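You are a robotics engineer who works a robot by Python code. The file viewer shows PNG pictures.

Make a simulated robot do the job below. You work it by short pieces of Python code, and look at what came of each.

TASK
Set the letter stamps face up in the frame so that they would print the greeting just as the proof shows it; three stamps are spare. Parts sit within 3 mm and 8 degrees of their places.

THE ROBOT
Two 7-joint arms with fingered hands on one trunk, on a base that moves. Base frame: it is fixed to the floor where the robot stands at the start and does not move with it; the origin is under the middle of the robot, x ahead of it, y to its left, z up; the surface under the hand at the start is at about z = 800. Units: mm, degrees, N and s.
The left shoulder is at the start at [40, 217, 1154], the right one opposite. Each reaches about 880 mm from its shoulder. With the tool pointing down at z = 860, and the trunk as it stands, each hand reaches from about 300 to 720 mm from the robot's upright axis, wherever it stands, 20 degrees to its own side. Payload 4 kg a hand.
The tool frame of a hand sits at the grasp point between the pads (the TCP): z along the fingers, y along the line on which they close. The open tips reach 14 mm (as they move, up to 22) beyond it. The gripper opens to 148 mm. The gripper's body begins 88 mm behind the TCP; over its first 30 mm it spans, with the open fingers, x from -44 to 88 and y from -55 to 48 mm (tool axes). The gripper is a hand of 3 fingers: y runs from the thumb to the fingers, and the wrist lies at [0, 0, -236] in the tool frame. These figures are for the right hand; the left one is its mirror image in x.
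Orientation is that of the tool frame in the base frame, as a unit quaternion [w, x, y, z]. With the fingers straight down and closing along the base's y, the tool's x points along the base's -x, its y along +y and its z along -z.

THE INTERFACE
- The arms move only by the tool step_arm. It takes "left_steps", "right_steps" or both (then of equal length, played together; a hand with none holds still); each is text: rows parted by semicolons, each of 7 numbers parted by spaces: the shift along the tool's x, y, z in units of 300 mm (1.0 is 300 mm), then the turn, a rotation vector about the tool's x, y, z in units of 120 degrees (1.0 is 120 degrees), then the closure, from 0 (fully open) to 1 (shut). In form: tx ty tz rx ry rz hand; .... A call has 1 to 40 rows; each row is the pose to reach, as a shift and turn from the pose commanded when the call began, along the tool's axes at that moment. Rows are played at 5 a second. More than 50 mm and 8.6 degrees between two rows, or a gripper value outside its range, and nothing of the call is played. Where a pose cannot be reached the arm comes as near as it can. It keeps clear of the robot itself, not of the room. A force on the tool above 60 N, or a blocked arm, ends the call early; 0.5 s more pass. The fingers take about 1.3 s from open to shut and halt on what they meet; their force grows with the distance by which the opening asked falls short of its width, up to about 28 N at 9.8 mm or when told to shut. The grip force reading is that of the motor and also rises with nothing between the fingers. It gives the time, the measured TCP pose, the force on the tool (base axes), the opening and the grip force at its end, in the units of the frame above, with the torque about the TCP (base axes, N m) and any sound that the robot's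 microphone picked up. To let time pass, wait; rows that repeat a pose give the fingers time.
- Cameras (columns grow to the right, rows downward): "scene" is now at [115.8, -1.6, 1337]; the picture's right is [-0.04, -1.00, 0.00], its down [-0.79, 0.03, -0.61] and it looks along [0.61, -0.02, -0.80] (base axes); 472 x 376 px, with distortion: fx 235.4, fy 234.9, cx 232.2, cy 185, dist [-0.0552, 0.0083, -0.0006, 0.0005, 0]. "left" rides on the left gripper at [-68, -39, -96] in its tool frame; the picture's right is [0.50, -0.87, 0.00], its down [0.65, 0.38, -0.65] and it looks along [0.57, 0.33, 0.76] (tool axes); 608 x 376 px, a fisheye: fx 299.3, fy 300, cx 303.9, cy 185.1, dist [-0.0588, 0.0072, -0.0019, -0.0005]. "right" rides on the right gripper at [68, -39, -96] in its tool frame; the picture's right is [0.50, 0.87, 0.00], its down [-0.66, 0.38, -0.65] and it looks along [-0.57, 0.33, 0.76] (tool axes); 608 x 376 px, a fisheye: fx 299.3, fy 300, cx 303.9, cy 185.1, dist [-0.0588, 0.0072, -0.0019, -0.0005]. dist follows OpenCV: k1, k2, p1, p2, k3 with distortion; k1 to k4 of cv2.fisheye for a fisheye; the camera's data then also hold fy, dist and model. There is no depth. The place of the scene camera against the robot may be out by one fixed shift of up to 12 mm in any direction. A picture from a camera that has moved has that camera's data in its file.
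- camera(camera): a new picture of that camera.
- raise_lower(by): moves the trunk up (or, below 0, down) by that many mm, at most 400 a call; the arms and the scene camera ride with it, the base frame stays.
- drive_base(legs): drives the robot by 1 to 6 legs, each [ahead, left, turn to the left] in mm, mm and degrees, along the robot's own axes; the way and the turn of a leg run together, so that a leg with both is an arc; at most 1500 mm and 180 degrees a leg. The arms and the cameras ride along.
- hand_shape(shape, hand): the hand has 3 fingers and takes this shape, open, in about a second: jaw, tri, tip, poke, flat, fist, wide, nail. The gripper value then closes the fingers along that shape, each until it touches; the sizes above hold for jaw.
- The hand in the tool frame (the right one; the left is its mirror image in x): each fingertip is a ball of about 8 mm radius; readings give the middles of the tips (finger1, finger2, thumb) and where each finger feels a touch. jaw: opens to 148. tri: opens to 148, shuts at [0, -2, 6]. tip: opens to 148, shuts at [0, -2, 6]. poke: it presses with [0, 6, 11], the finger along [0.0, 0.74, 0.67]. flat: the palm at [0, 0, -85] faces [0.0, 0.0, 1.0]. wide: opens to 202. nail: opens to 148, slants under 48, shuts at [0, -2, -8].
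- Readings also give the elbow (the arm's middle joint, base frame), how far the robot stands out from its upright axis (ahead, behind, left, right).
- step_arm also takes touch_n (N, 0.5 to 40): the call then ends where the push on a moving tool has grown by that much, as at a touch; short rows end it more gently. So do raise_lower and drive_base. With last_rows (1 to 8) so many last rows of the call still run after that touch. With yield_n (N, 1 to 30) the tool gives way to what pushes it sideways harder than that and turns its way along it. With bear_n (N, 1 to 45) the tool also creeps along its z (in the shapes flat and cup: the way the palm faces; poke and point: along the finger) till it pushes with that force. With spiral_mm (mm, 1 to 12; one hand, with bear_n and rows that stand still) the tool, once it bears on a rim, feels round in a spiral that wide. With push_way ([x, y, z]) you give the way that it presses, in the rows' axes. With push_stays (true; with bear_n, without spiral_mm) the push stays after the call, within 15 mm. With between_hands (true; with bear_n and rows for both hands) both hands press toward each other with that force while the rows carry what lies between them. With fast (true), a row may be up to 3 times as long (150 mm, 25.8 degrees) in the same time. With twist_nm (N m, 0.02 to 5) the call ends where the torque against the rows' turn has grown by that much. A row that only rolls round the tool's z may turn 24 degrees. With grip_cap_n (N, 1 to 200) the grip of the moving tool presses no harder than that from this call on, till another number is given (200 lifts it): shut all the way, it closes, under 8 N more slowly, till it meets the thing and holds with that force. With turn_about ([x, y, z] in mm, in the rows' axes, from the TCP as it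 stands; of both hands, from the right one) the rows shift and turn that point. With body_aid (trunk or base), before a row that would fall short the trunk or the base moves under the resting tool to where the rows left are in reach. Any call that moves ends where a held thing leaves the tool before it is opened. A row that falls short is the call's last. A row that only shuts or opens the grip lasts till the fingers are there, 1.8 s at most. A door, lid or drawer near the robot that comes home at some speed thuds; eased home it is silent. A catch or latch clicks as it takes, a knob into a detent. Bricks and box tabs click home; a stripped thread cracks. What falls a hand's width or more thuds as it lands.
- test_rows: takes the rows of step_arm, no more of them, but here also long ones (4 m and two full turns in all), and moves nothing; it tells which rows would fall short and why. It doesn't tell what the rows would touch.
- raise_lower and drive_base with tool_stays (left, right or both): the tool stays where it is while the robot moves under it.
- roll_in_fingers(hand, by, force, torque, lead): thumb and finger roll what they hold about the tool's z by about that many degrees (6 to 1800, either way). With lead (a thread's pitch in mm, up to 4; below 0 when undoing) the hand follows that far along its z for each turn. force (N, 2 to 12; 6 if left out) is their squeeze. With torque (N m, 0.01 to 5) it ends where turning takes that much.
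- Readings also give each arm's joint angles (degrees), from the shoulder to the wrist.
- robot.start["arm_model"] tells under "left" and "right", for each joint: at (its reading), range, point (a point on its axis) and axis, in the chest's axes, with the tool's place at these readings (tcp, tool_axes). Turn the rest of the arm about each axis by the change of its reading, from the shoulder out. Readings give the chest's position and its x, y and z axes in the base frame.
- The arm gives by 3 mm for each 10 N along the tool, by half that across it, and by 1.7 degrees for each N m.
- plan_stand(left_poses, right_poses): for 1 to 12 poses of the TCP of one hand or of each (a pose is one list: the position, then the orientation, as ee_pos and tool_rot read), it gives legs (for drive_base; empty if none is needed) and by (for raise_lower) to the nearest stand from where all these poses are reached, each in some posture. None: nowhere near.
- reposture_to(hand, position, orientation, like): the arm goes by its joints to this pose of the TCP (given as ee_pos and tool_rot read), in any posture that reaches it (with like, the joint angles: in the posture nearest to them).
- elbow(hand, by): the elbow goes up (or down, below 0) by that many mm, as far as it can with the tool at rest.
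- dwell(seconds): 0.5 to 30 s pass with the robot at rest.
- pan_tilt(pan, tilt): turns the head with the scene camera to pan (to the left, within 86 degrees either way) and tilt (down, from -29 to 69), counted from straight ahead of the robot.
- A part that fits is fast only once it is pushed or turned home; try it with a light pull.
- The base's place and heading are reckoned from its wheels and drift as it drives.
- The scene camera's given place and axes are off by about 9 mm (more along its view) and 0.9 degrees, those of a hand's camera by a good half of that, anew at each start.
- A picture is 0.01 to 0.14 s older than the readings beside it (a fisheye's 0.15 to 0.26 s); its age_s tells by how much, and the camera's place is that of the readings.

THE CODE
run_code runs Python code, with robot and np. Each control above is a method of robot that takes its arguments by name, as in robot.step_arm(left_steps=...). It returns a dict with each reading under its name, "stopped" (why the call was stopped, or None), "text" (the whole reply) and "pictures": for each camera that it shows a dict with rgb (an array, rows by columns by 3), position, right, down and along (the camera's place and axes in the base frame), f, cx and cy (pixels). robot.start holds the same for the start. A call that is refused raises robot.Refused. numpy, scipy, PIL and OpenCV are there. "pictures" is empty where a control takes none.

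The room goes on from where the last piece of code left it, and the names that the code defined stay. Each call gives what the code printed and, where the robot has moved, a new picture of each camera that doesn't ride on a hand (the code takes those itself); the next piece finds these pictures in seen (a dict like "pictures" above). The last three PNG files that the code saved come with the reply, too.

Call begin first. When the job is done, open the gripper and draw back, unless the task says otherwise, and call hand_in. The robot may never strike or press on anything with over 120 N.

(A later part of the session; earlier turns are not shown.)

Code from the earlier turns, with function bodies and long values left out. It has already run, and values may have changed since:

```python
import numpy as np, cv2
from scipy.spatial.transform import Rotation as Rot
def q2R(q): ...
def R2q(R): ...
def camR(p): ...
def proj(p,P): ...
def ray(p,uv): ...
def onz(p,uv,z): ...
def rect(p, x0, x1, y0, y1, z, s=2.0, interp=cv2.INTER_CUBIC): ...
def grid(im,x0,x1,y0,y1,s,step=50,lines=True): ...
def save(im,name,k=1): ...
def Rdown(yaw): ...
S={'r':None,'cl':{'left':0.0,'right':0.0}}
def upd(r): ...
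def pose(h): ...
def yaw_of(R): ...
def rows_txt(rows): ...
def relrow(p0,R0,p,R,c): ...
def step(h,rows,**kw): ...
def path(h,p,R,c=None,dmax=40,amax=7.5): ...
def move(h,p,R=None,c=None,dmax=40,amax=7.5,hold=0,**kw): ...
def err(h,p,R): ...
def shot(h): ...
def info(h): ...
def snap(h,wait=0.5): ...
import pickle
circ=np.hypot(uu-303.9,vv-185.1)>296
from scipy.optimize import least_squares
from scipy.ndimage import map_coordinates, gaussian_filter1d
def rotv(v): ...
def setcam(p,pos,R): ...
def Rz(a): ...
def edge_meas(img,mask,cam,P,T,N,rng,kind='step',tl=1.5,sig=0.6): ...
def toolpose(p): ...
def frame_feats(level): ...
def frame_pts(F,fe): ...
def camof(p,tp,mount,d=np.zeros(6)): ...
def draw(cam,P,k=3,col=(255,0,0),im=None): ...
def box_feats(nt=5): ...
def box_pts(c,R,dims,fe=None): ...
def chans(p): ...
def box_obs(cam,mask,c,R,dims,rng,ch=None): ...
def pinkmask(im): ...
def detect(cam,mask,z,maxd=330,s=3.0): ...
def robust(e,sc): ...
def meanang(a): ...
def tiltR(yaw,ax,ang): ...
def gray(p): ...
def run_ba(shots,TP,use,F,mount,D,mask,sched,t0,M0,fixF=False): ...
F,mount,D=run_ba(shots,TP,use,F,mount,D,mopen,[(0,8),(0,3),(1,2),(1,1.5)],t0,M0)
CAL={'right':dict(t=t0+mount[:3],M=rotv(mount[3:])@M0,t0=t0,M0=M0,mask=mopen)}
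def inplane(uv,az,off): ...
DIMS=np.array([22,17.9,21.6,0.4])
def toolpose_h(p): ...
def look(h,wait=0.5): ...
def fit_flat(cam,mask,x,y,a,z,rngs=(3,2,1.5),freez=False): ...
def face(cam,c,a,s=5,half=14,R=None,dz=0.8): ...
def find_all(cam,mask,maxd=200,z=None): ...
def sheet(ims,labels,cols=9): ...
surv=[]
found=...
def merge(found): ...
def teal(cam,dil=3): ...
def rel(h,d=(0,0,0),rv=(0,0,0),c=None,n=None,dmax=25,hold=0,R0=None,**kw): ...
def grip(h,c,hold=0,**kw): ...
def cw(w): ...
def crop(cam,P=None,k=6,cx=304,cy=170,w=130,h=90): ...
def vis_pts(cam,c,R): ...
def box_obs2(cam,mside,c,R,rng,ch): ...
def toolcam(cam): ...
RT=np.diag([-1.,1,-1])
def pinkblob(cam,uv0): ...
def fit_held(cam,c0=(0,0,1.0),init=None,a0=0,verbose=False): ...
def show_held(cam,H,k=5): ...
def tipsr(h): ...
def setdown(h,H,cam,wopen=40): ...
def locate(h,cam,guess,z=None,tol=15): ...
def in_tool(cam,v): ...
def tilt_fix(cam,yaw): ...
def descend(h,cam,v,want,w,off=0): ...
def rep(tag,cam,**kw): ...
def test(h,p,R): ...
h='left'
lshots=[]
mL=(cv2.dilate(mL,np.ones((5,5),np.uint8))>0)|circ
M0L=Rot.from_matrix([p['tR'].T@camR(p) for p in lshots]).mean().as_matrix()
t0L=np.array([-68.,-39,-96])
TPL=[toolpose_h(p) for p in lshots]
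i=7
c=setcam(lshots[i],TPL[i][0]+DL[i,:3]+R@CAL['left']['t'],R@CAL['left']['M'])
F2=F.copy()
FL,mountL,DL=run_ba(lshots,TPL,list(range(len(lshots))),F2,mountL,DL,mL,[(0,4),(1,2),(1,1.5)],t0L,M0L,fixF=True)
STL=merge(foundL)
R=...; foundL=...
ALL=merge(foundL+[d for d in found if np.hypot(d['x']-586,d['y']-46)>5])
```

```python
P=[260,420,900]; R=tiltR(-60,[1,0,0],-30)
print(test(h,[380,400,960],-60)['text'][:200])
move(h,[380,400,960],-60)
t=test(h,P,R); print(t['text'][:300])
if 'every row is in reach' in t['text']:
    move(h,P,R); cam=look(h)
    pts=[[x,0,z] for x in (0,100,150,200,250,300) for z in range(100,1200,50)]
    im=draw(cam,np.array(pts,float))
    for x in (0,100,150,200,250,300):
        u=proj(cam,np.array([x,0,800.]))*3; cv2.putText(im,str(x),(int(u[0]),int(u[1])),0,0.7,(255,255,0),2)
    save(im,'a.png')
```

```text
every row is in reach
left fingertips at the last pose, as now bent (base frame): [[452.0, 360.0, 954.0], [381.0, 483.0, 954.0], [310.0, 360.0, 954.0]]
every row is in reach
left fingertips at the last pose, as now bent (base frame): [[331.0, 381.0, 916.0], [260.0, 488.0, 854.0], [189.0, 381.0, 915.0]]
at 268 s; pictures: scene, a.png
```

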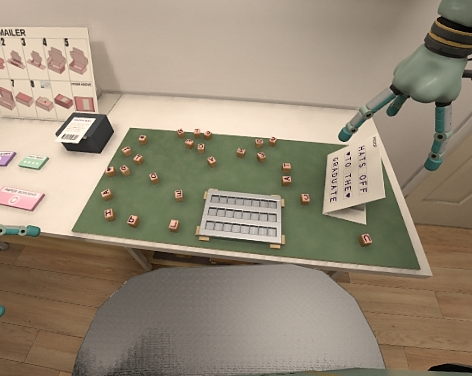

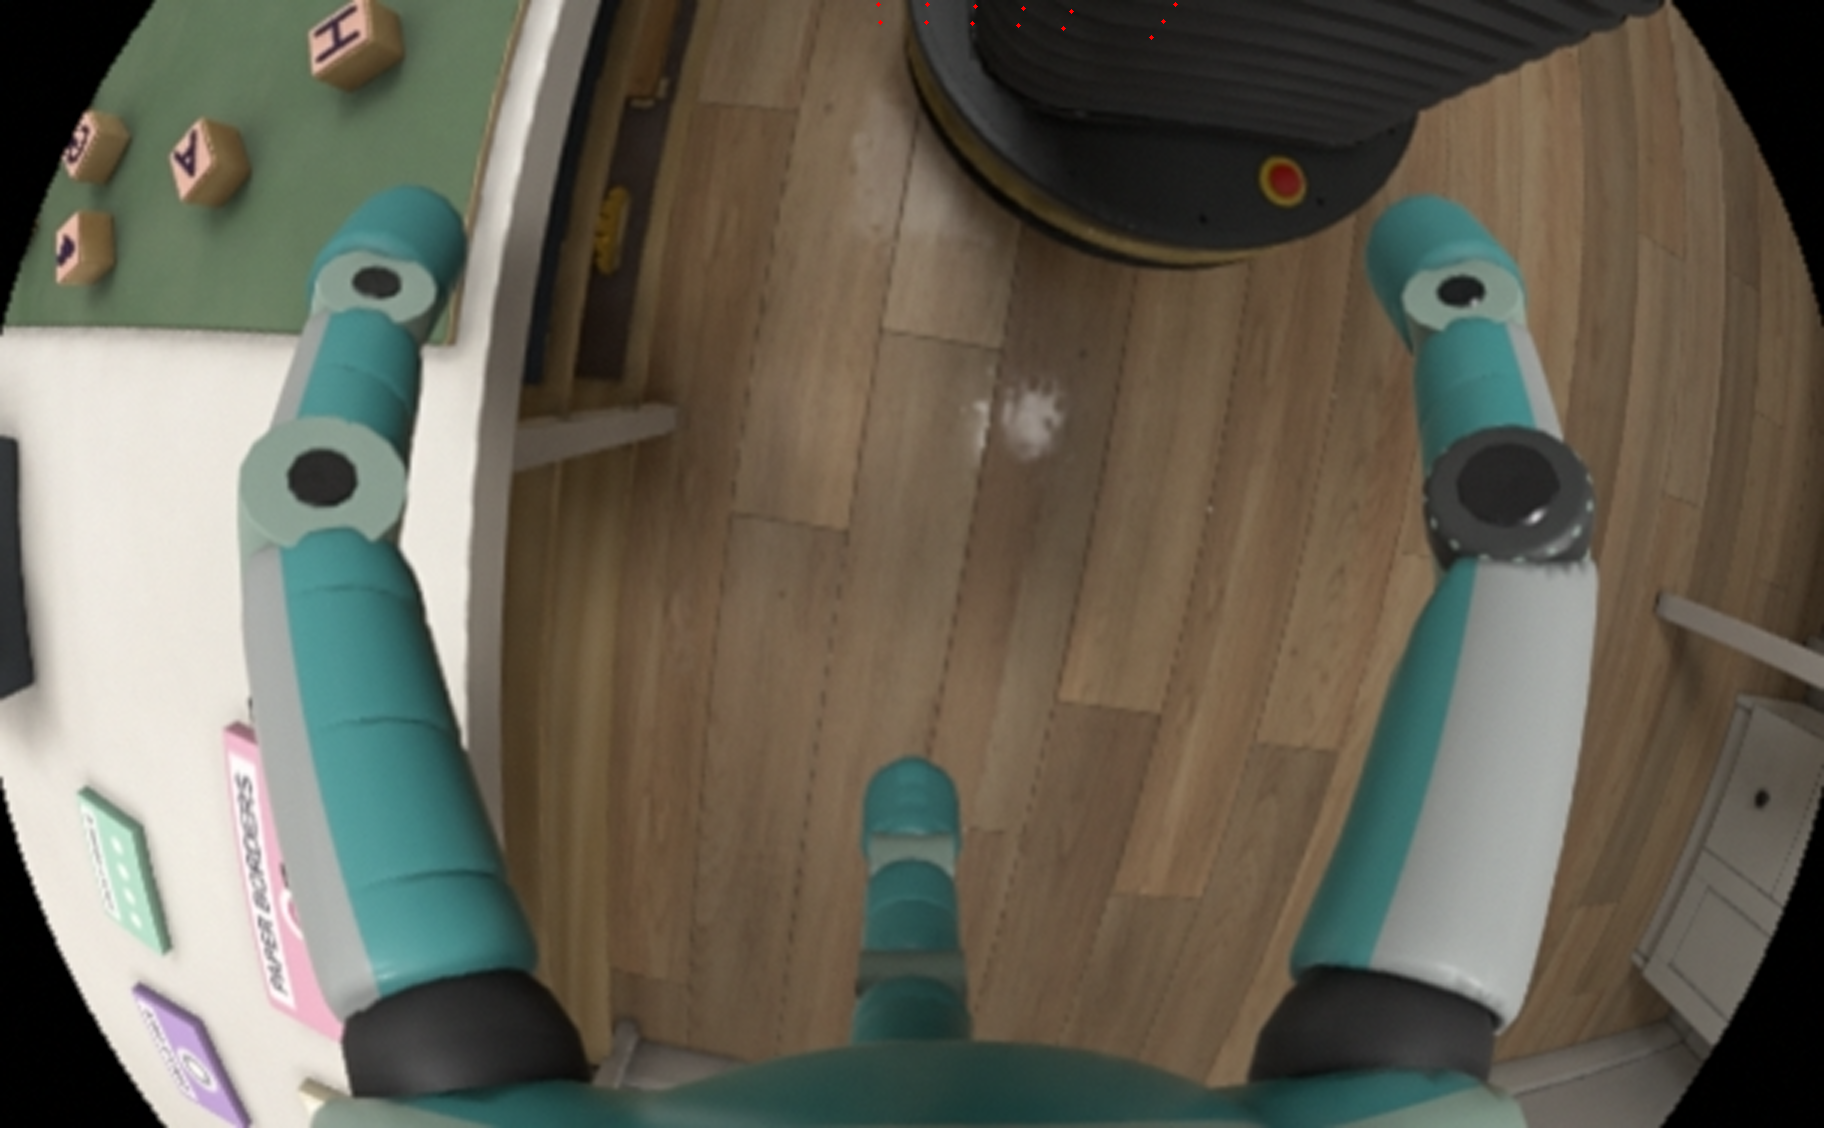

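```python
move(h,[280,420,960],30); 
P=[270,400,920]; R=tiltR(120,[1,0,0],-25)
t=test(h,P,R); print(t['text'][:300])
move(h,P,R); cam=look(h); print(cam['position'])
pts=[[x,0,z] for x in (0,100,150,200,250,300) for z in range(100,1200,50)]
im=draw(cam,np.array(pts,float))
for x in (0,100,150,200,250,300):
    u=proj(cam,np.array([x,0,800.]))*3; cv2.putText(im,str(x),(int(u[0]),int(u[1])),0,0.7,(255,255,0),2)
save(im,'a.png')
```

```text
every row is in reach
left fingertips at the last pose, as now bent (base frame): [[200.0, 433.0, 897.0], [271.0, 322.0, 949.0], [342.0, 434.0, 897.0]]
[269.49 514.88 978.4 ]
at 274 s; pictures: scene, a.png
```

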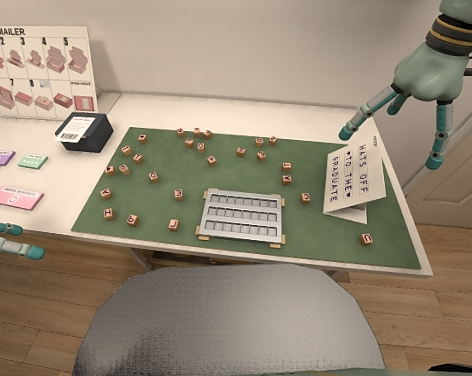

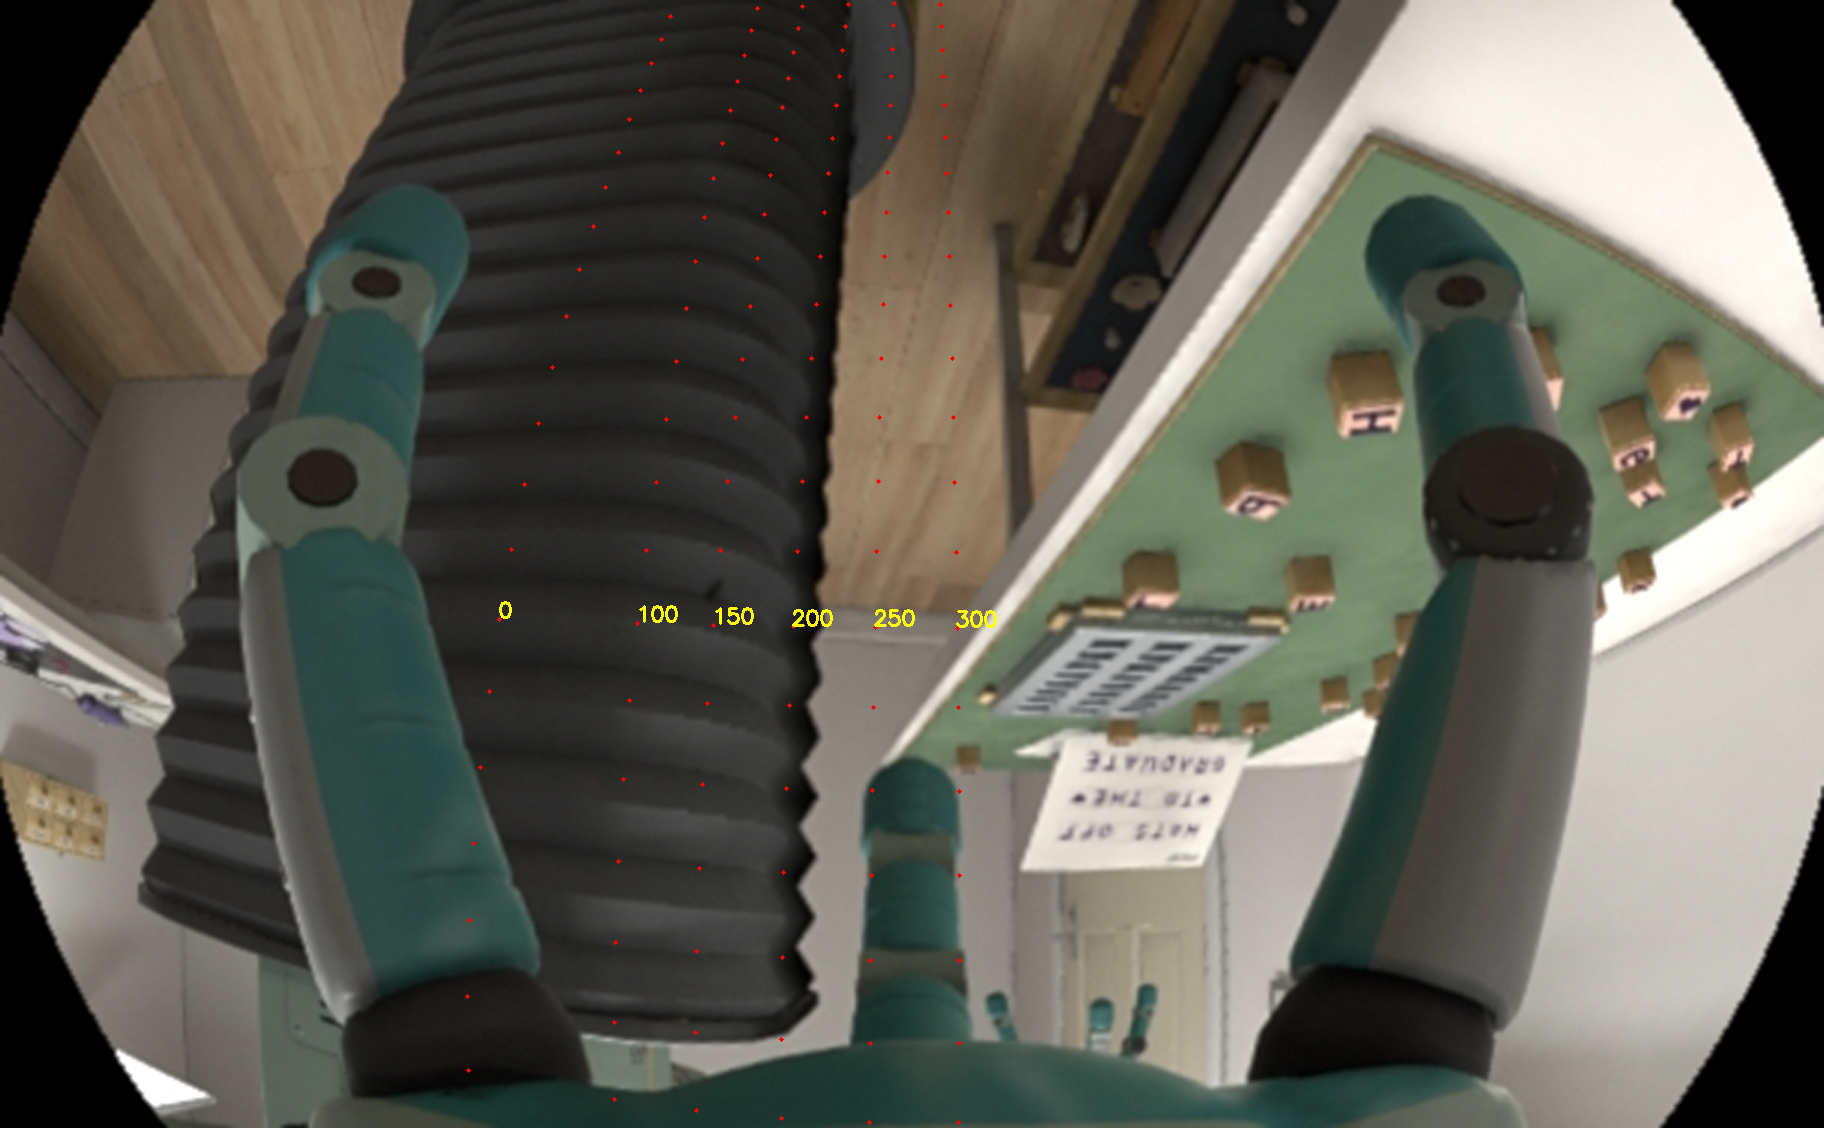

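```python
move('left',[300,420,1020],60); move('left',[380,400,1060],30)
r=upd(robot.drive_base(legs=[[0,0,11]])); print(r['robot x, y, heading'],r['stopped']); info('left'); info('right')
names={0:('E0',23),1:('O1',93),2:('A2',87),3:('E3',9),4:('T4',335),5:('H5',65),6:('D6',26),7:('P7',163),8:('C8',356),9:('O9',177),10:('G10',225),11:('S11',149),12:('T12',2),13:('A13',208),14:('T14',86),15:('L15',348),16:('F16',322),17:('A17',121),18:('H18',19),19:('F19',61),20:('V20',104),21:('R21',206),22:('T22',311),23:('V23',349)}
STM={}
for k,(n,a) in names.items():
    d=ALL[k]; flip=abs((d['a']-a+180)%360-180)>90
    assert abs((d['a']+180*flip-a+180)%360-180)<3,(k,d['a'])
    STM[n]=dict(x=d['x'],y=d['y'],a=d['a']+180*flip,face=d['face'][::-1,::-1].copy() if flip else d['face'])
lib9=r'''
def rect_dist(p,c,a,hx,hy):
    q=Rz(-a)[:2,:2]@(np.array(p)-c); return np.hypot(max(abs(q[0])-hx,0),max(abs(q[1])-hy,0))
def clearance(n,yaw,w=38,gone=()):
    s=STM[n]; R=Rdown(yaw); tcp=np.array([s['x'],s['y'],0])-R@[0,9.7,0]; r=8+w/2; best=(99,None)
    for az in (30,150,-90):
        p=(tcp+R@[(r+1)*np.cos(np.radians(az)),(r+1)*np.sin(np.radians(az)),0])[:2]
        for m,o in STM.items():
            if m==n or m in gone or o.get('placed'): continue
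            d=rect_dist(p,np.array([o['x'],o['y']]),o['a'],11,9)-10
            if d<best[0]: best=(round(d,1),m)
        d=rect_dist(p,F[:2],F[3],F[4]/2+8,F[5]/2+8)-10
        if d<best[0]: best=(round(d,1),'frame')
    return best
'''
open('lib9.py','w').write(lib9); exec(lib9)
for n,s in STM.items(): print(n,'%.0f %.0f a=%.0f'%(s['x'],s['y'],s['a']),'thumb-left',clearance(n,s['a']+180),'thumb-right',clearance(n,s['a']))
save(sheet([s['face'] for s in STM.values()],list(STM)),'a.png',1.3)
```

```text
[0.3, -2.4, 10.7] None
left t 279.1 pos [ 297.   465.  1060.9] yaw 40.7 tilt [ 0.25 -0.03] w 147.7 gf 0.1 F [0.5, -0.3, 0.1] J [122.0, 73.5, -103.0, 114.8, -120.1, 127.7, -63.9]
right t 279.1 pos [ 480.5 -214.5 1060.3] yaw 71.0 tilt [ 0.07 -0.09] w 146.8 gf 0.1 F [-0.2, -0.4, -0.9] J [120.4, 56.6, -106.1, 111.8, -108.9, 113.7, 45.7]
E0 608 -112 a=23 thumb-left (np.float64(18.6), 'O1') thumb-right (np.float64(21.9), 'O1')
O1 669 -112 a=93 thumb-left (np.float64(-1.9), 'S11') thumb-right (np.float64(-1.6), 'S11')
A2 515 -171 a=87 thumb-left (np.float64(7.2), 'frame') thumb-right (np.float64(-7.7), 'T14')
E3 476 122 a=9 thumb-left (np.float64(43.8), 'frame') thumb-right (np.float64(19.5), 'frame')
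T4 613 257 a=335 thumb-left (np.float64(3.3), 'T22') thumb-right (np.float64(8.2), 'G10')
H5 628 -51 a=65 thumb-left (np.float64(15.3), 'E0') thumb-right (np.float64(17.6), 'E0')
D6 540 198 a=26 thumb-left (np.float64(49.7), 'T4') thumb-right (np.float64(46.3), 'T4')
P7 404 229 a=163 thumb-left (np.float64(43.2), 'H18') thumb-right (np.float64(5.6), 'H18')
C8 451 -209 a=356 thumb-left (np.float64(8.3), 'frame') thumb-right (np.float64(28.2), 'A2')
O9 651 71 a=177 thumb-left (np.float64(10.2), 'F19') thumb-right (np.float64(1.4), 'F19')
G10 572 289 a=225 thumb-left (np.float64(-5.9), 'T4') thumb-right (np.float64(8.2), 'V20')
S11 676 -156 a=149 thumb-left (np.float64(7.4), 'O1') thumb-right (np.float64(6.5), 'O1')
T12 725 86 a=362 thumb-left (np.float64(-6.2), 'R21') thumb-right (np.float64(-7.8), 'F16')
A13 595 37 a=208 thumb-left (np.float64(17.2), 'O9') thumb-right (np.float64(17.5), 'O9')
T14 563 -179 a=86 thumb-left (np.float64(-7.8), 'A2') thumb-right (np.float64(26.8), 'A2')
L15 388 126 a=348 thumb-left (np.float64(39.0), 'frame') thumb-right (np.float64(6.9), 'frame')
F16 713 53 a=322 thumb-left (np.float64(-10.0), 'T12') thumb-right (np.float64(9.1), 'T12')
A17 487 316 a=121 thumb-left (np.float64(9.3), 'H18') thumb-right (np.float64(29.5), 'V20')
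H18 424 292 a=19 thumb-left (np.float64(24.4), 'A17') thumb-right (np.float64(19.3), 'P7')
F19 676 108 a=61 thumb-left (np.float64(-2.4), 'O9') thumb-right (np.float64(-4.7), 'T12')
V20 570 330 a=104 thumb-left (np.float64(-2.5), 'G10') thumb-right (np.float64(-6.9), 'G10')
R21 728 140 a=206 thumb-left (np.float64(3.7), 'T12') thumb-right (np.float64(12.8), 'F19')
T22 650 301 a=311 thumb-left (np.float64(21.1), 'V23') thumb-right (np.float64(2.1), 'T4')
V23 701 260 a=349 thumb-left (np.float64(27.2), 'T22') thumb-right (np.float64(21.8), 'T22')
at 279 s; pictures: scene, a.png
```

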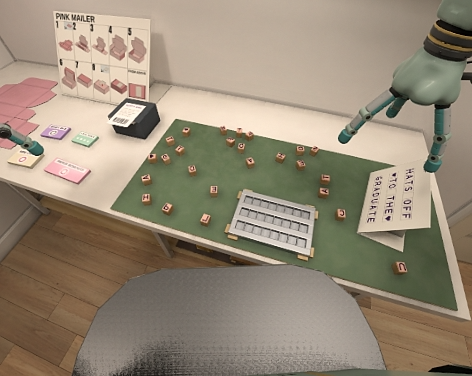

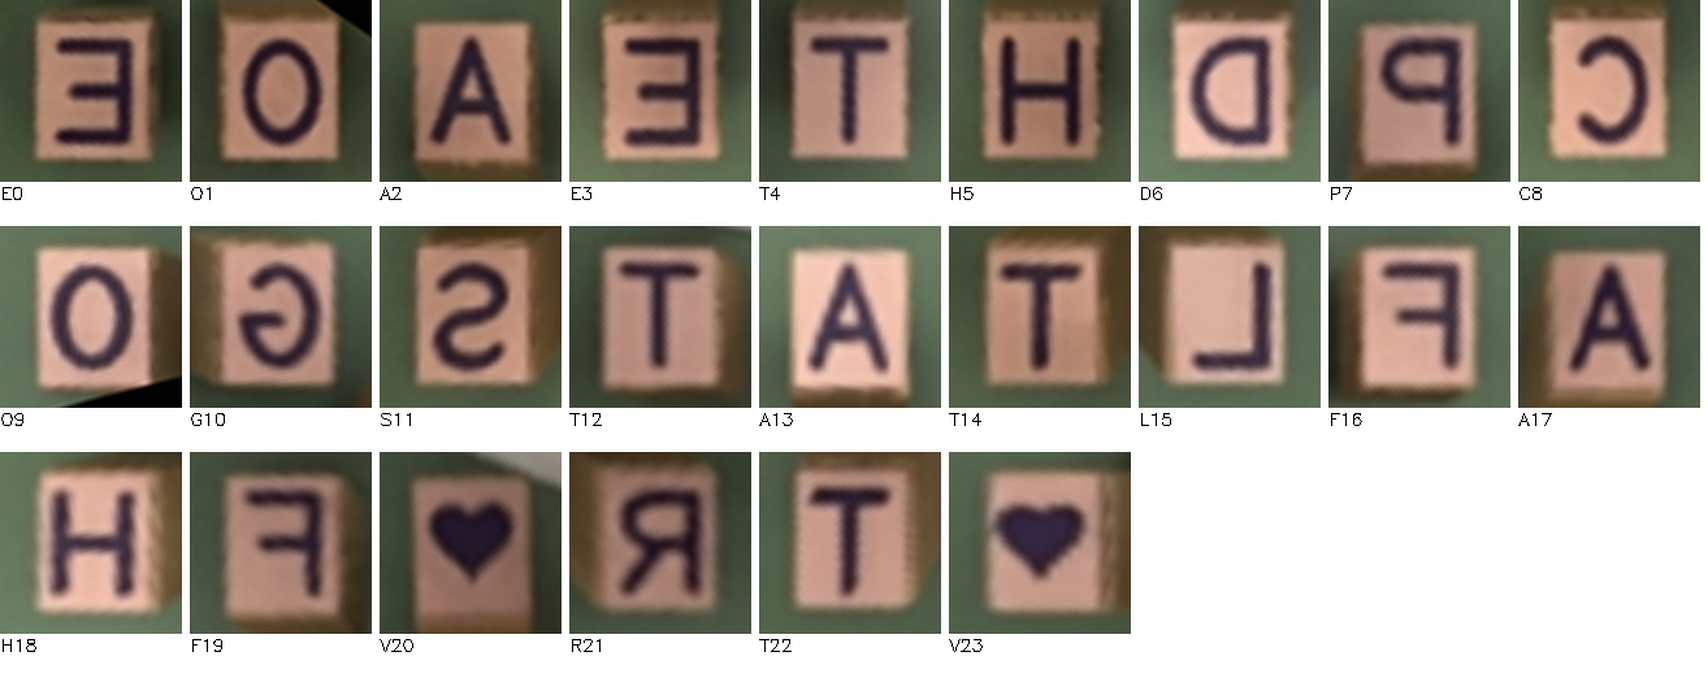

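```python
lib10=r'''
class Halt(Exception): pass
def wrap(a): return (a+180)%360-180
def yawrows(h,p,dy,n,k0=0,k1=None,c=None,base=None):
    p0,R0=pose(h); y0=yaw_of(R0); c=S['cl'][h] if c is None else c
    fix=Rot.from_matrix(Rdown(y0)@R0.T).as_rotvec(degrees=True); rows=[]
    for k in range(1,n+1):
        s=k/n; d=R0.T@((np.array(p,float)-p0)*s)/300
        if abs(dy)<=170:
            rv=Rot.from_matrix(R0.T@Rz(dy*s)@rotv(fix*s)@R0).as_rotvec(degrees=True)
        else: rv=np.array([0,0,-dy*s])
        rows.append(list(d)+list(rv/120)+[c])
    return rows
def choose_turn(h,p,yaw):
    y0=yaw_of(pose(h)[1]); j=S['r'][h+'_joint angles'][6]; sg=-1 if h=='right' else 1
    c=[wrap(yaw-y0)+k for k in (-360,0,360)]; c=[d for d in c if abs(j+sg*d)<215]
    c.sort(key=lambda d:abs(j+sg*d)); msg=''
    for dy in c:
        n=int(max(2,np.ceil(abs(dy)/20),np.ceil(np.linalg.norm(np.array(p)-pose(h)[0])/60)))
        t=robot.test_rows(**{h+'_steps':rows_txt(yawrows(h,p,dy,n))})
        if 'every row is in reach' in t['text']: return dy
        msg+='\n%.0f: '%dy+t['text'][:400]
    raise Halt('not in reach'+msg)
def fly(h,p,yaw,c=None,dmax=30):
    dy=choose_turn(h,p,yaw); p=np.array(p,float); p0,R0=pose(h); y0=yaw_of(R0)
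    m=int(max(1,np.ceil(abs(dy)/160),np.ceil(np.linalg.norm(p-p0)/(dmax*38))))
    for k in range(1,m+1):
        pk=p0+(p-p0)*k/m; d=dy/m+wrap(y0+dy*(k-1)/m-yaw_of(pose(h)[1]))
        n=int(max(1,np.ceil(abs(d)/7.5),np.ceil(np.linalg.norm(pk-pose(h)[0])/dmax)))
        r=step(h,yawrows(h,pk,d,n,c=c))
        if r['stopped']: raise Halt('stopped in flight: '+r['stopped'])
    e,er=err(h,p,yaw)
    if np.linalg.norm(e)>5 or np.linalg.norm(er)>2: raise Halt('flight fell short %s %s'%(e,er))
def ink(f):
    g=cv2.GaussianBlur(f[...,0].astype(np.float32),(0,0),2)[22:118,32:108]; g=g-g.mean(); return g/np.linalg.norm(g)
def same(f,n): return float((ink(f)*ink(STM[n]['face'])).sum()), float((ink(f[::-1,::-1])*ink(STM[n]['face'])).sum())
WANT=np.array([0,9.6,2.0]); ZT=890; HELD={}; IMS=[]
def chk(r):
    if r['stopped']: raise Halt(r['stopped'])
def pick(h,n,side,w=38,flip=False):
    s=STM[n]; off=180 if side=='L' else 0
    if flip: s['a']+=180; s['face']=s['face'][::-1,::-1].copy()
    yaw=s['a']+off; print('pick',n,'clearance',clearance(n,yaw,w))
    tcp=np.array([s['x'],s['y'],0])-Rdown(yaw)@WANT
    fly(h,[tcp[0],tcp[1],ZT],yaw,c=cw(56))
    cam=look(h); v=locate(h,cam,[s['x'],s['y'],s['a']])
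    if v is None: save(cam['rgb'],'a.png',3); raise Halt('stamp not at its place')
    descend(h,cam,v,WANT+[0,0,24],56,off)
    cam=look(h); v=locate(h,cam,v)
    if v is None: save(cam['rgb'],'a.png',3); raise Halt('stamp not found from the hover')
    f=face(cam,np.r_[v[:2],v[3]],v[2]); sc=same(f,n); print('  at',v,'match %.2f (turned %.2f)'%sc)
    if sc[0]<0.6 or sc[0]<sc[1]-0.1: save(np.hstack([f,s['face']]),'a.png',3); raise Halt('letter differs')
    s.update(x=v[0],y=v[1],a=v[2],face=f)
    if clearance(n,v[2]+off,w)[0]<1: raise Halt('no room %s'%(clearance(n,v[2]+off,w),))
    descend(h,cam,v,WANT,w,off)
    if S['r']['stopped']: raise Halt('stopped going down')
    for it in range(3):
        cam=look(h); v2=locate(h,cam,v,tol=6)
        if v2 is None: save(cam['rgb'],'a.png',3); raise Halt('stamp not found between the fingers')
        v=v2; q=in_tool(cam,v); da=wrap(v[2]+off-yaw_of(cam['tR']))
        if np.abs(q-WANT).max()<0.7 and abs(da)<2: break
        rel(h,cam['tR']@(q-WANT),[0,0,da])
    print('  in tool',q,'%.1f'%da)
    grip(h,1.0,hold=3,grip_cap_n=3)
    r=S['r']; print('  shut',tipsr(h),r[h+'_grip_force'])
    rel(h,[0,0,12],dmax=4); rel(h,[0,0,ZT-pose(h)[0][2]],dmax=15)
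    cam=look(h); H=fit_held(cam,c0=WANT,a0=0); print('  held',H['v'],H['n'],'%.2f'%H['rms'],tipsr(h),S['r'][h+'_grip_force'])
    IMS.append(show_held(cam,H,3)); HELD[h]=dict(n=n,side=side,H=H); s['placed']='hand'
    if np.abs(H['v'][:3]-WANT).max()>3 or np.abs(H['v'][3:]).max()>9: raise Halt('poor grip')
    return cam,H
'''
open('lib10.py','w').write(lib10); exec(lib10)
h='right'; move(h,[540,-100,960],70)
cam,H=pick(h,'H5','L')
save(cam['rgb'],'a.png',3)
```

```text
pick H5 clearance (np.float64(15.3), 'E0')
  at [628.87 -51.67  65.25 829.48] match 0.97 (turned 0.95)
  in tool [-0.09  9.74  1.89] -0.3
  shut [19.74 18.16  5.7 ] 2.7
  held [-1.15  9.7   2.35  1.48  0.81  0.27] 20 0.06 [18.34 17.49  5.7 ] 3.1
at 299 s; pictures: scene, a.png
```

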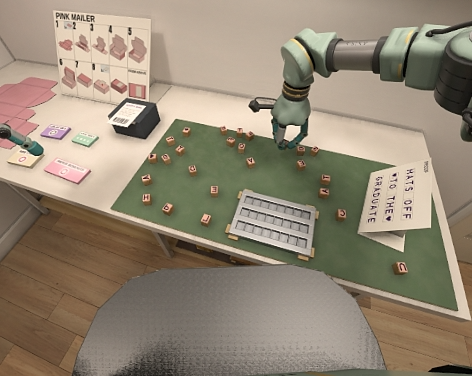

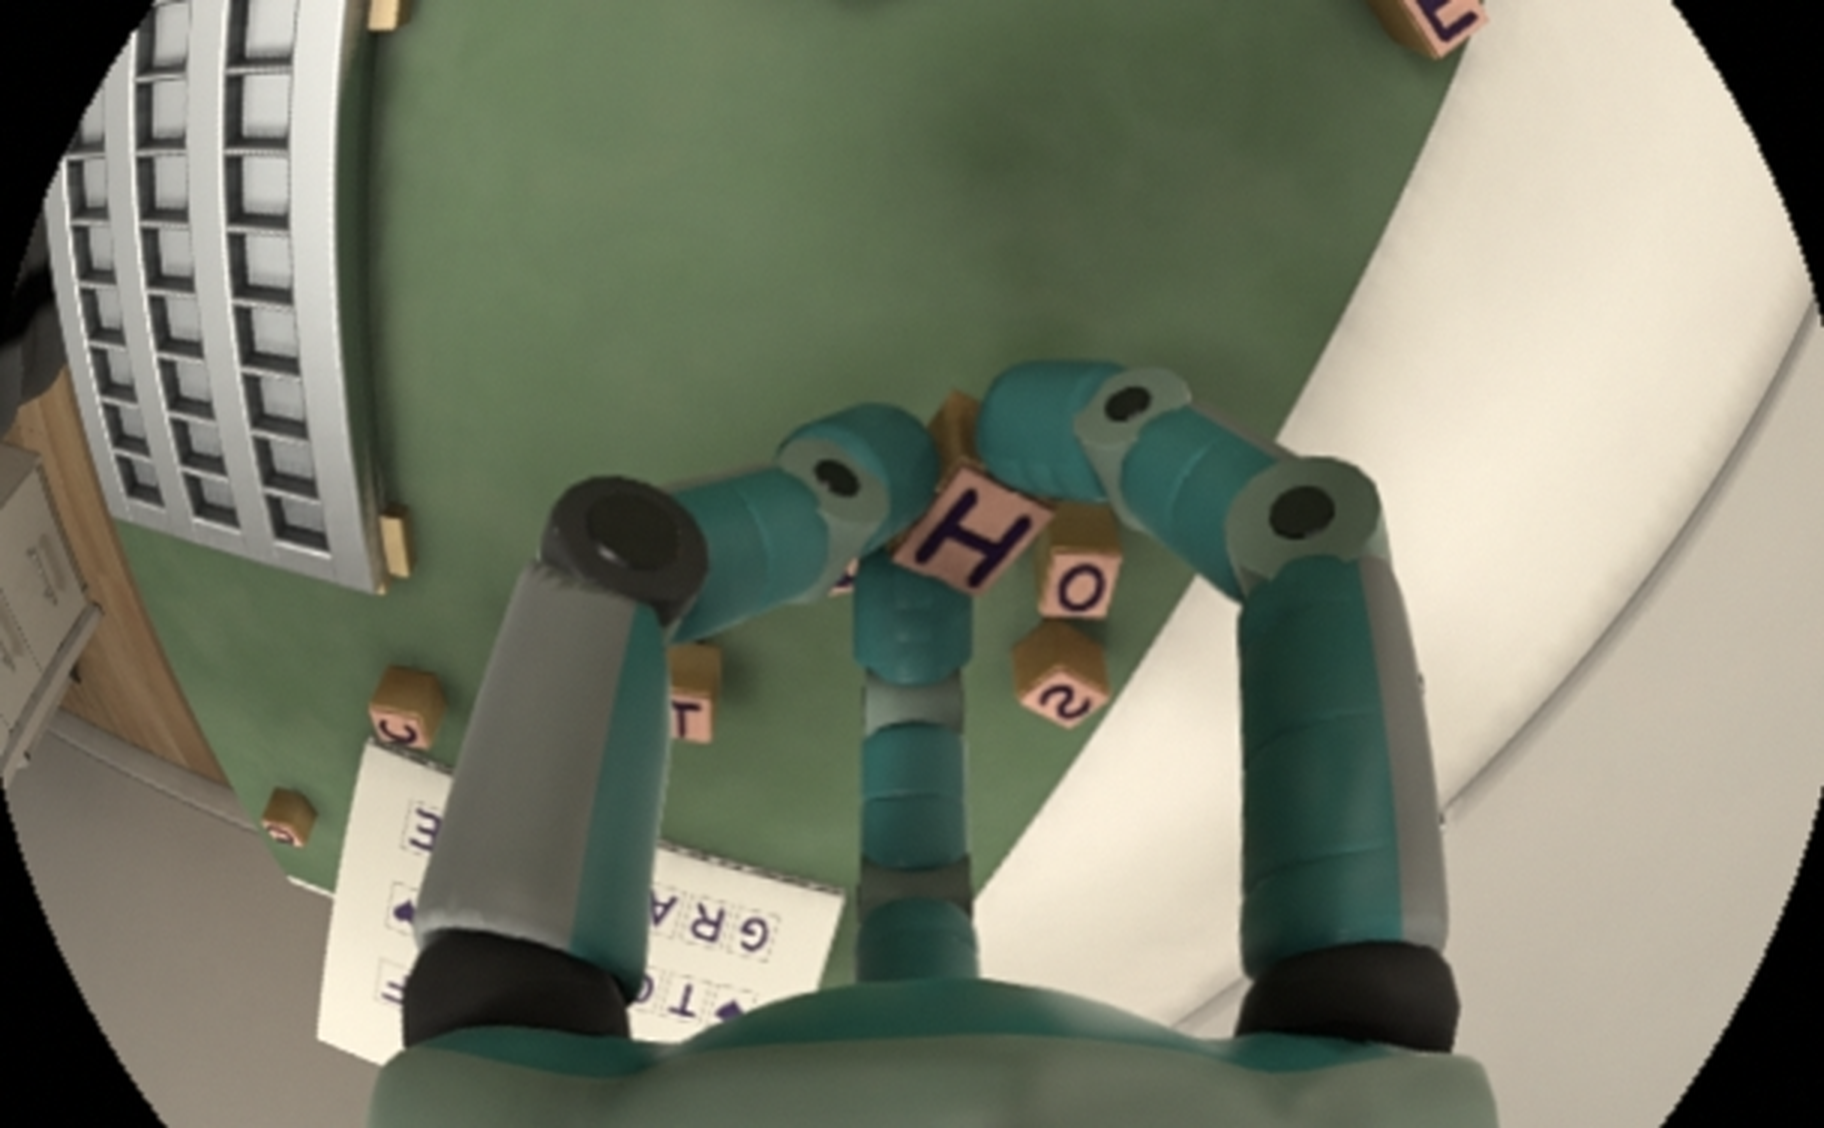

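```python
lib11=r'''
def held_feats():
    fe=[]
    for ax in (0,1):
        for s in (-1,1):
            t=[0,0,0]; t[1-ax]=1; n=[0,0,0]; n[ax]=s
            for a in np.linspace(-.78,.78,7):
                l=[0,0,0]; l[ax]=s; l[1-ax]=a; fe.append((l,t,n,[0,0,1],0))
            for a in np.linspace(-.86,.86,17):
                l=[0,0,-1]; l[ax]=s; l[1-ax]=a; fe.append((l,t,[0,0,-1],n,1))
    for sx in (-1,1):
        for sy in (-1,1):
            for a in np.linspace(-.9,-.18,9): fe.append(([sx,sy,a],[0,0,1],[sx,0,0],[0,sy,0],2))
    return [np.array(x,float) for x in zip(*fe)]
HF=held_feats()
def held_obs(cam,ms,c,R,rng):
    f=cam['rgb'].astype(np.float32); B=f[...,2]; X=f[...,0]-f[...,1]
    P=box_pts(c,R,DIMS,HF); T=HF[1]@R.T; N1=HF[2]@R.T; N2=HF[3]@R.T; kind=HF[4]
    v=cam['position']-P; v/=np.linalg.norm(v,axis=1,keepdims=True); f1=(v*N1).sum(1); f2=(v*N2).sum(1)
    N=N1.copy(); k2=kind==2; N[k2]=np.where((f1[k2]<0)[:,None],N1[k2],N2[k2])
    uvB,nB,gB,okB=edge_meas(B,circ,cam,P,T,N,rng,tl=1.2)
    uvX,nX,gX,okX=edge_meas(X,circ,cam,P,T,N,rng,tl=1.0,sig=0.7)
    near=(kind==0)&(f1>0.0); okB&=near&(gB>6)
    side=((kind==1)&(f2>0.12))|(k2&(f1*f2<0)&(np.maximum(f1,f2)>0.1))
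    def at(m,u): return map_coordinates(m.astype(np.float32),[u[:,1],u[:,0]],order=0,cval=1)>0
    side&=~at(ms,uvX)&~at(ms,uvX-nX*1.5)
    okX&=(((kind==0)&~near)&(gX>5))|(side&(gX>2.5))
    return okB|okX,np.where(okB[:,None],uvB,uvX),np.where(okB[:,None],nB,nX)
def fit_box6(ct,ms,v0,Rb,prior=(4,4,2.0,5,5,8),rngs=(3.5,2.5,1.8,1.4,1.2)):
    v=np.array(v0,float); vi=v.copy()
    for rng in rngs:
        ok,uv,n=held_obs(ct,ms,v[:3],rotv(v[3:])@Rb,rng)
        if ok.sum()<10: return None
        def e(w): return ((proj(ct,box_pts(w[:3],rotv(w[3:])@Rb,DIMS,HF)[ok])-uv[ok])*n[ok]).sum(1)
        s=least_squares(lambda w:np.r_[robust(e(w),0.2*max(rng,1.75)),(w-vi)/np.array(prior)],v); v=s.x
    H=dict(v=v,c=v[:3],R=rotv(v[3:])@Rb,n=int(ok.sum()),nb=int((ok&(HF[4]>0)).sum()),rms=np.median(np.abs(e(v))),uv=uv[ok],good=int((np.abs(e(v))<0.5).sum()))
    H['bot']=H['c']+H['R']@[0,0,-DIMS[2]]
    return H
def fit_held(cam,c0=None,init=None,a0=0):
    ct=toolcam(cam); ms=teal(cam,3); c0=WANT if c0 is None else c0; inits=[]
    if init is not None: inits.append(init)
    b=pinkblob(cam,proj(ct,np.array(c0,float)))
    if b is not None:
        XY=onz(ct,b[1],c0[2])[:,:2].astype(np.float32); (cx,cy),(a,bb),ang=cv2.minAreaRect(XY)
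        if max(a,bb)<27: inits.append([cx,cy,c0[2],0,0,(ang-a0+45)%90-45+a0])
    inits.append(np.r_[c0,0,0,a0])
    Hs=[x for x in (fit_box6(ct,ms,i,RT) for i in inits) if x]
    if not Hs: raise Halt('no stamp seen in the hand')
    return max(Hs,key=lambda x:x['good']-x['rms'])
SEAT={}
def pocket(row,col,Fr=None):
    Fr=F if Fr is None else Fr
    return Fr[:3]+Rz(Fr[3])@[(1-row)*Fr[6],(col-3.5)*Fr[7],0]
def hull_mask(cam,c,R,m,grow=1.2):
    P=np.array([[sx*(11+grow),sy*(9+grow),z] for sx in (-1,1) for sy in (-1,1) for z in (1.5,-14)])@R.T+c
    u=proj(cam,P)
    if (u[:,0]>-500).all(): cv2.fillConvexPoly(m,cv2.convexHull(np.round(u).astype(np.int32)),1)
def hand_mask(cam):
    h=cam['hand']; ct=toolcam(cam); m=np.zeros((376,608),np.uint8); T=np.array(S['r'][h+'_fingertips']) if 'tips' not in cam else cam['tips']
    for t in T:
        r=np.hypot(t[0],t[1]); e=np.r_[t[:2]/r,0]; az=np.radians(min((30,150,-90),key=lambda a:abs(wrap(a-np.degrees(np.arctan2(t[1],t[0])))))); e=np.array([np.cos(az),np.sin(az),0])
        rd=r+13 if r<45 else r+13-(r-45)*0.3
        J=[(r,6,10),(rd,-11,11.5),(44+0.42*r,-42,13.5),(45,-88,15)]
        for a,b in zip(J[:-1],J[1:]):
            for s in np.linspace(0,1,10):
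                q=np.array(a)*(1-s)+np.array(b)*s; c=e*q[0]+[0,0,q[1]]; u=proj(ct,c); d=np.linalg.norm(c-ct['position'])
                if u[0]>-500: cv2.circle(m,(int(u[0]),int(u[1])),int(300*np.arcsin(min(1,q[2]/d))),1,-1)
    m[322:]=1
    return (m>0)|teal(cam,5)
FE=frame_feats(1)
def fit_frame(cam,H=None,rngs=(3,2,1.4),Fr=None,pt=2.0):
    """returns cam corrected so that the frame lies at Fr"""
    Fr=F if Fr is None else Fr
    P,T,N=frame_pts(Fr,FE); img=cam['rgb'].astype(np.float32)[...,2]; hm=hand_mask(cam); d=np.zeros(6); C=CAL[cam['hand']]
    def mk(d):
        R=rotv(d[3:])@cam['tR']; q=setcam(cam,cam['tp']+d[:3]+R@C['t'],R@C['M']); q['tp']=cam['tp']+d[:3]; q['tR']=R; return q
    for rng in rngs:
        q=mk(d); m=np.zeros((376,608),np.uint8)
        for (r_,c_) in SEAT: hull_mask(q,pocket(r_,c_,Fr)+[0,0,13.2],Rz(Fr[3]),m)
        if H is not None:
            u=proj(toolcam(cam),box_pts(H['c'],H['R'],DIMS+[3,3,1,0],HF)); cv2.fillConvexPoly(m,cv2.convexHull(np.round(u).astype(np.int32)),1)
        uv,n,g,ok=edge_meas(img,hm|(m>0),q,P,T,N,rng)
        v=q['position']-P; v/=np.linalg.norm(v,axis=1,keepdims=True)
        ok&=(g>6)&((FE[4]==0)|(((v*N).sum(1)>0.2)&(rng<=4)))&(v[:,2]>0.45)
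        def e(d): return ((proj(mk(d),P[ok])-uv[ok])*n[ok]).sum(1)
        s=least_squares(lambda d:np.r_[robust(e(d),0.2*max(rng,1.75)),d/[pt,pt,1.2,.15,.15,.15*pt]],d); d=s.x
    q=mk(d); ee=e(d); along=np.abs(T[ok]@Rz(Fr[3])[:,1])>0.5; good=np.abs(ee)<0.5
    q['fit']=dict(d=d,n=(int((good&along).sum()),int((good&~along).sum())),tot=int(ok.sum()),rms=float(np.median(np.abs(ee))),uv=uv[ok],mask=hm|(m>0))
    return q
def show_place(q,H,row,col,k=3):
    im=cv2.resize(q['rgb'],None,fx=k,fy=k,interpolation=cv2.INTER_CUBIC)
    def dots(U,col):
        for u in U: cv2.circle(im,(int(round((u[0]+.5)*k-.5)),int(round((u[1]+.5)*k-.5))),2,col,-1)
    dots(q['fit']['uv'],(0,255,0))
    if H is not None: dots(H['uv'],(0,255,255))
    R=Rz(F[3]); c=pocket(row,col); s=np.linspace(-1,1,9)
    dots(proj(q,np.array([c+R@[a*12,b*9.8,0] for t in s for a,b in ((t,1),(t,-1),(1,t),(-1,t))])),(255,0,0))
    return im
def stamp_err(q,H,row,col,side):
    """bottom centre in frame axes from the pocket's rim centre; turn (world rotvec) that would set it straight"""
    Rf=Rz(F[3]); Rw=q['tR']@H['R']; Rg=Rz(F[3]+(180 if side=='L' else 0))
    bot=q['tp']+q['tR']@H['bot']
    return Rf.T@(bot-pocket(row,col)),Rot.from_matrix(Rg@Rw.T).as_rotvec(degrees=True),bot
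'''
open('lib11.py','w').write(lib11); exec(lib11)
H=fit_held(cam); print(H['v'],H['n'],H['nb'],H['rms'])
row,col,side=0,0,'L'; yaw=F[3]+180
tcp=pocket(row,col)-Rdown(yaw)@H['bot']+[0,0,24]
fly(h,[tcp[0],tcp[1],ZT],yaw); move(h,tcp,yaw,dmax=15)
cam=look(h); H=fit_held(cam,init=H['v']); print(H['v'],H['n'],H['nb'],H['rms'])
q=fit_frame(cam,H,rngs=(8,4,2.5,1.4),pt=4); print({k:v for k,v in q['fit'].items() if k not in('uv','mask')}); print(stamp_err(q,H,row,col,side))
im=show_place(q,H,row,col); save(im,'a.png'); im=cam['rgb'].copy(); im[q['fit']['mask']]//=2; save(im,'b.png',2)
```

```text
[-0.69  9.37  1.54  1.74  0.61  0.31] 39 11 0.09706722174166656
[-0.75  9.5   1.61  1.36  0.63  0.18] 39 11 0.12192863114828648
{'d': array([-2.39, -0.17, -0.41,  0.31, -0.36, -0.33]), 'n': (46, 37), 'tot': 95, 'rms': 0.15794049055456755}
(array([-0.88,  0.6 , 22.68]), array([-1.54,  1.32,  0.49]), array([ 436.87, -118.91,  845.69]))
at 303 s; pictures: scene, a.png, b.png
```

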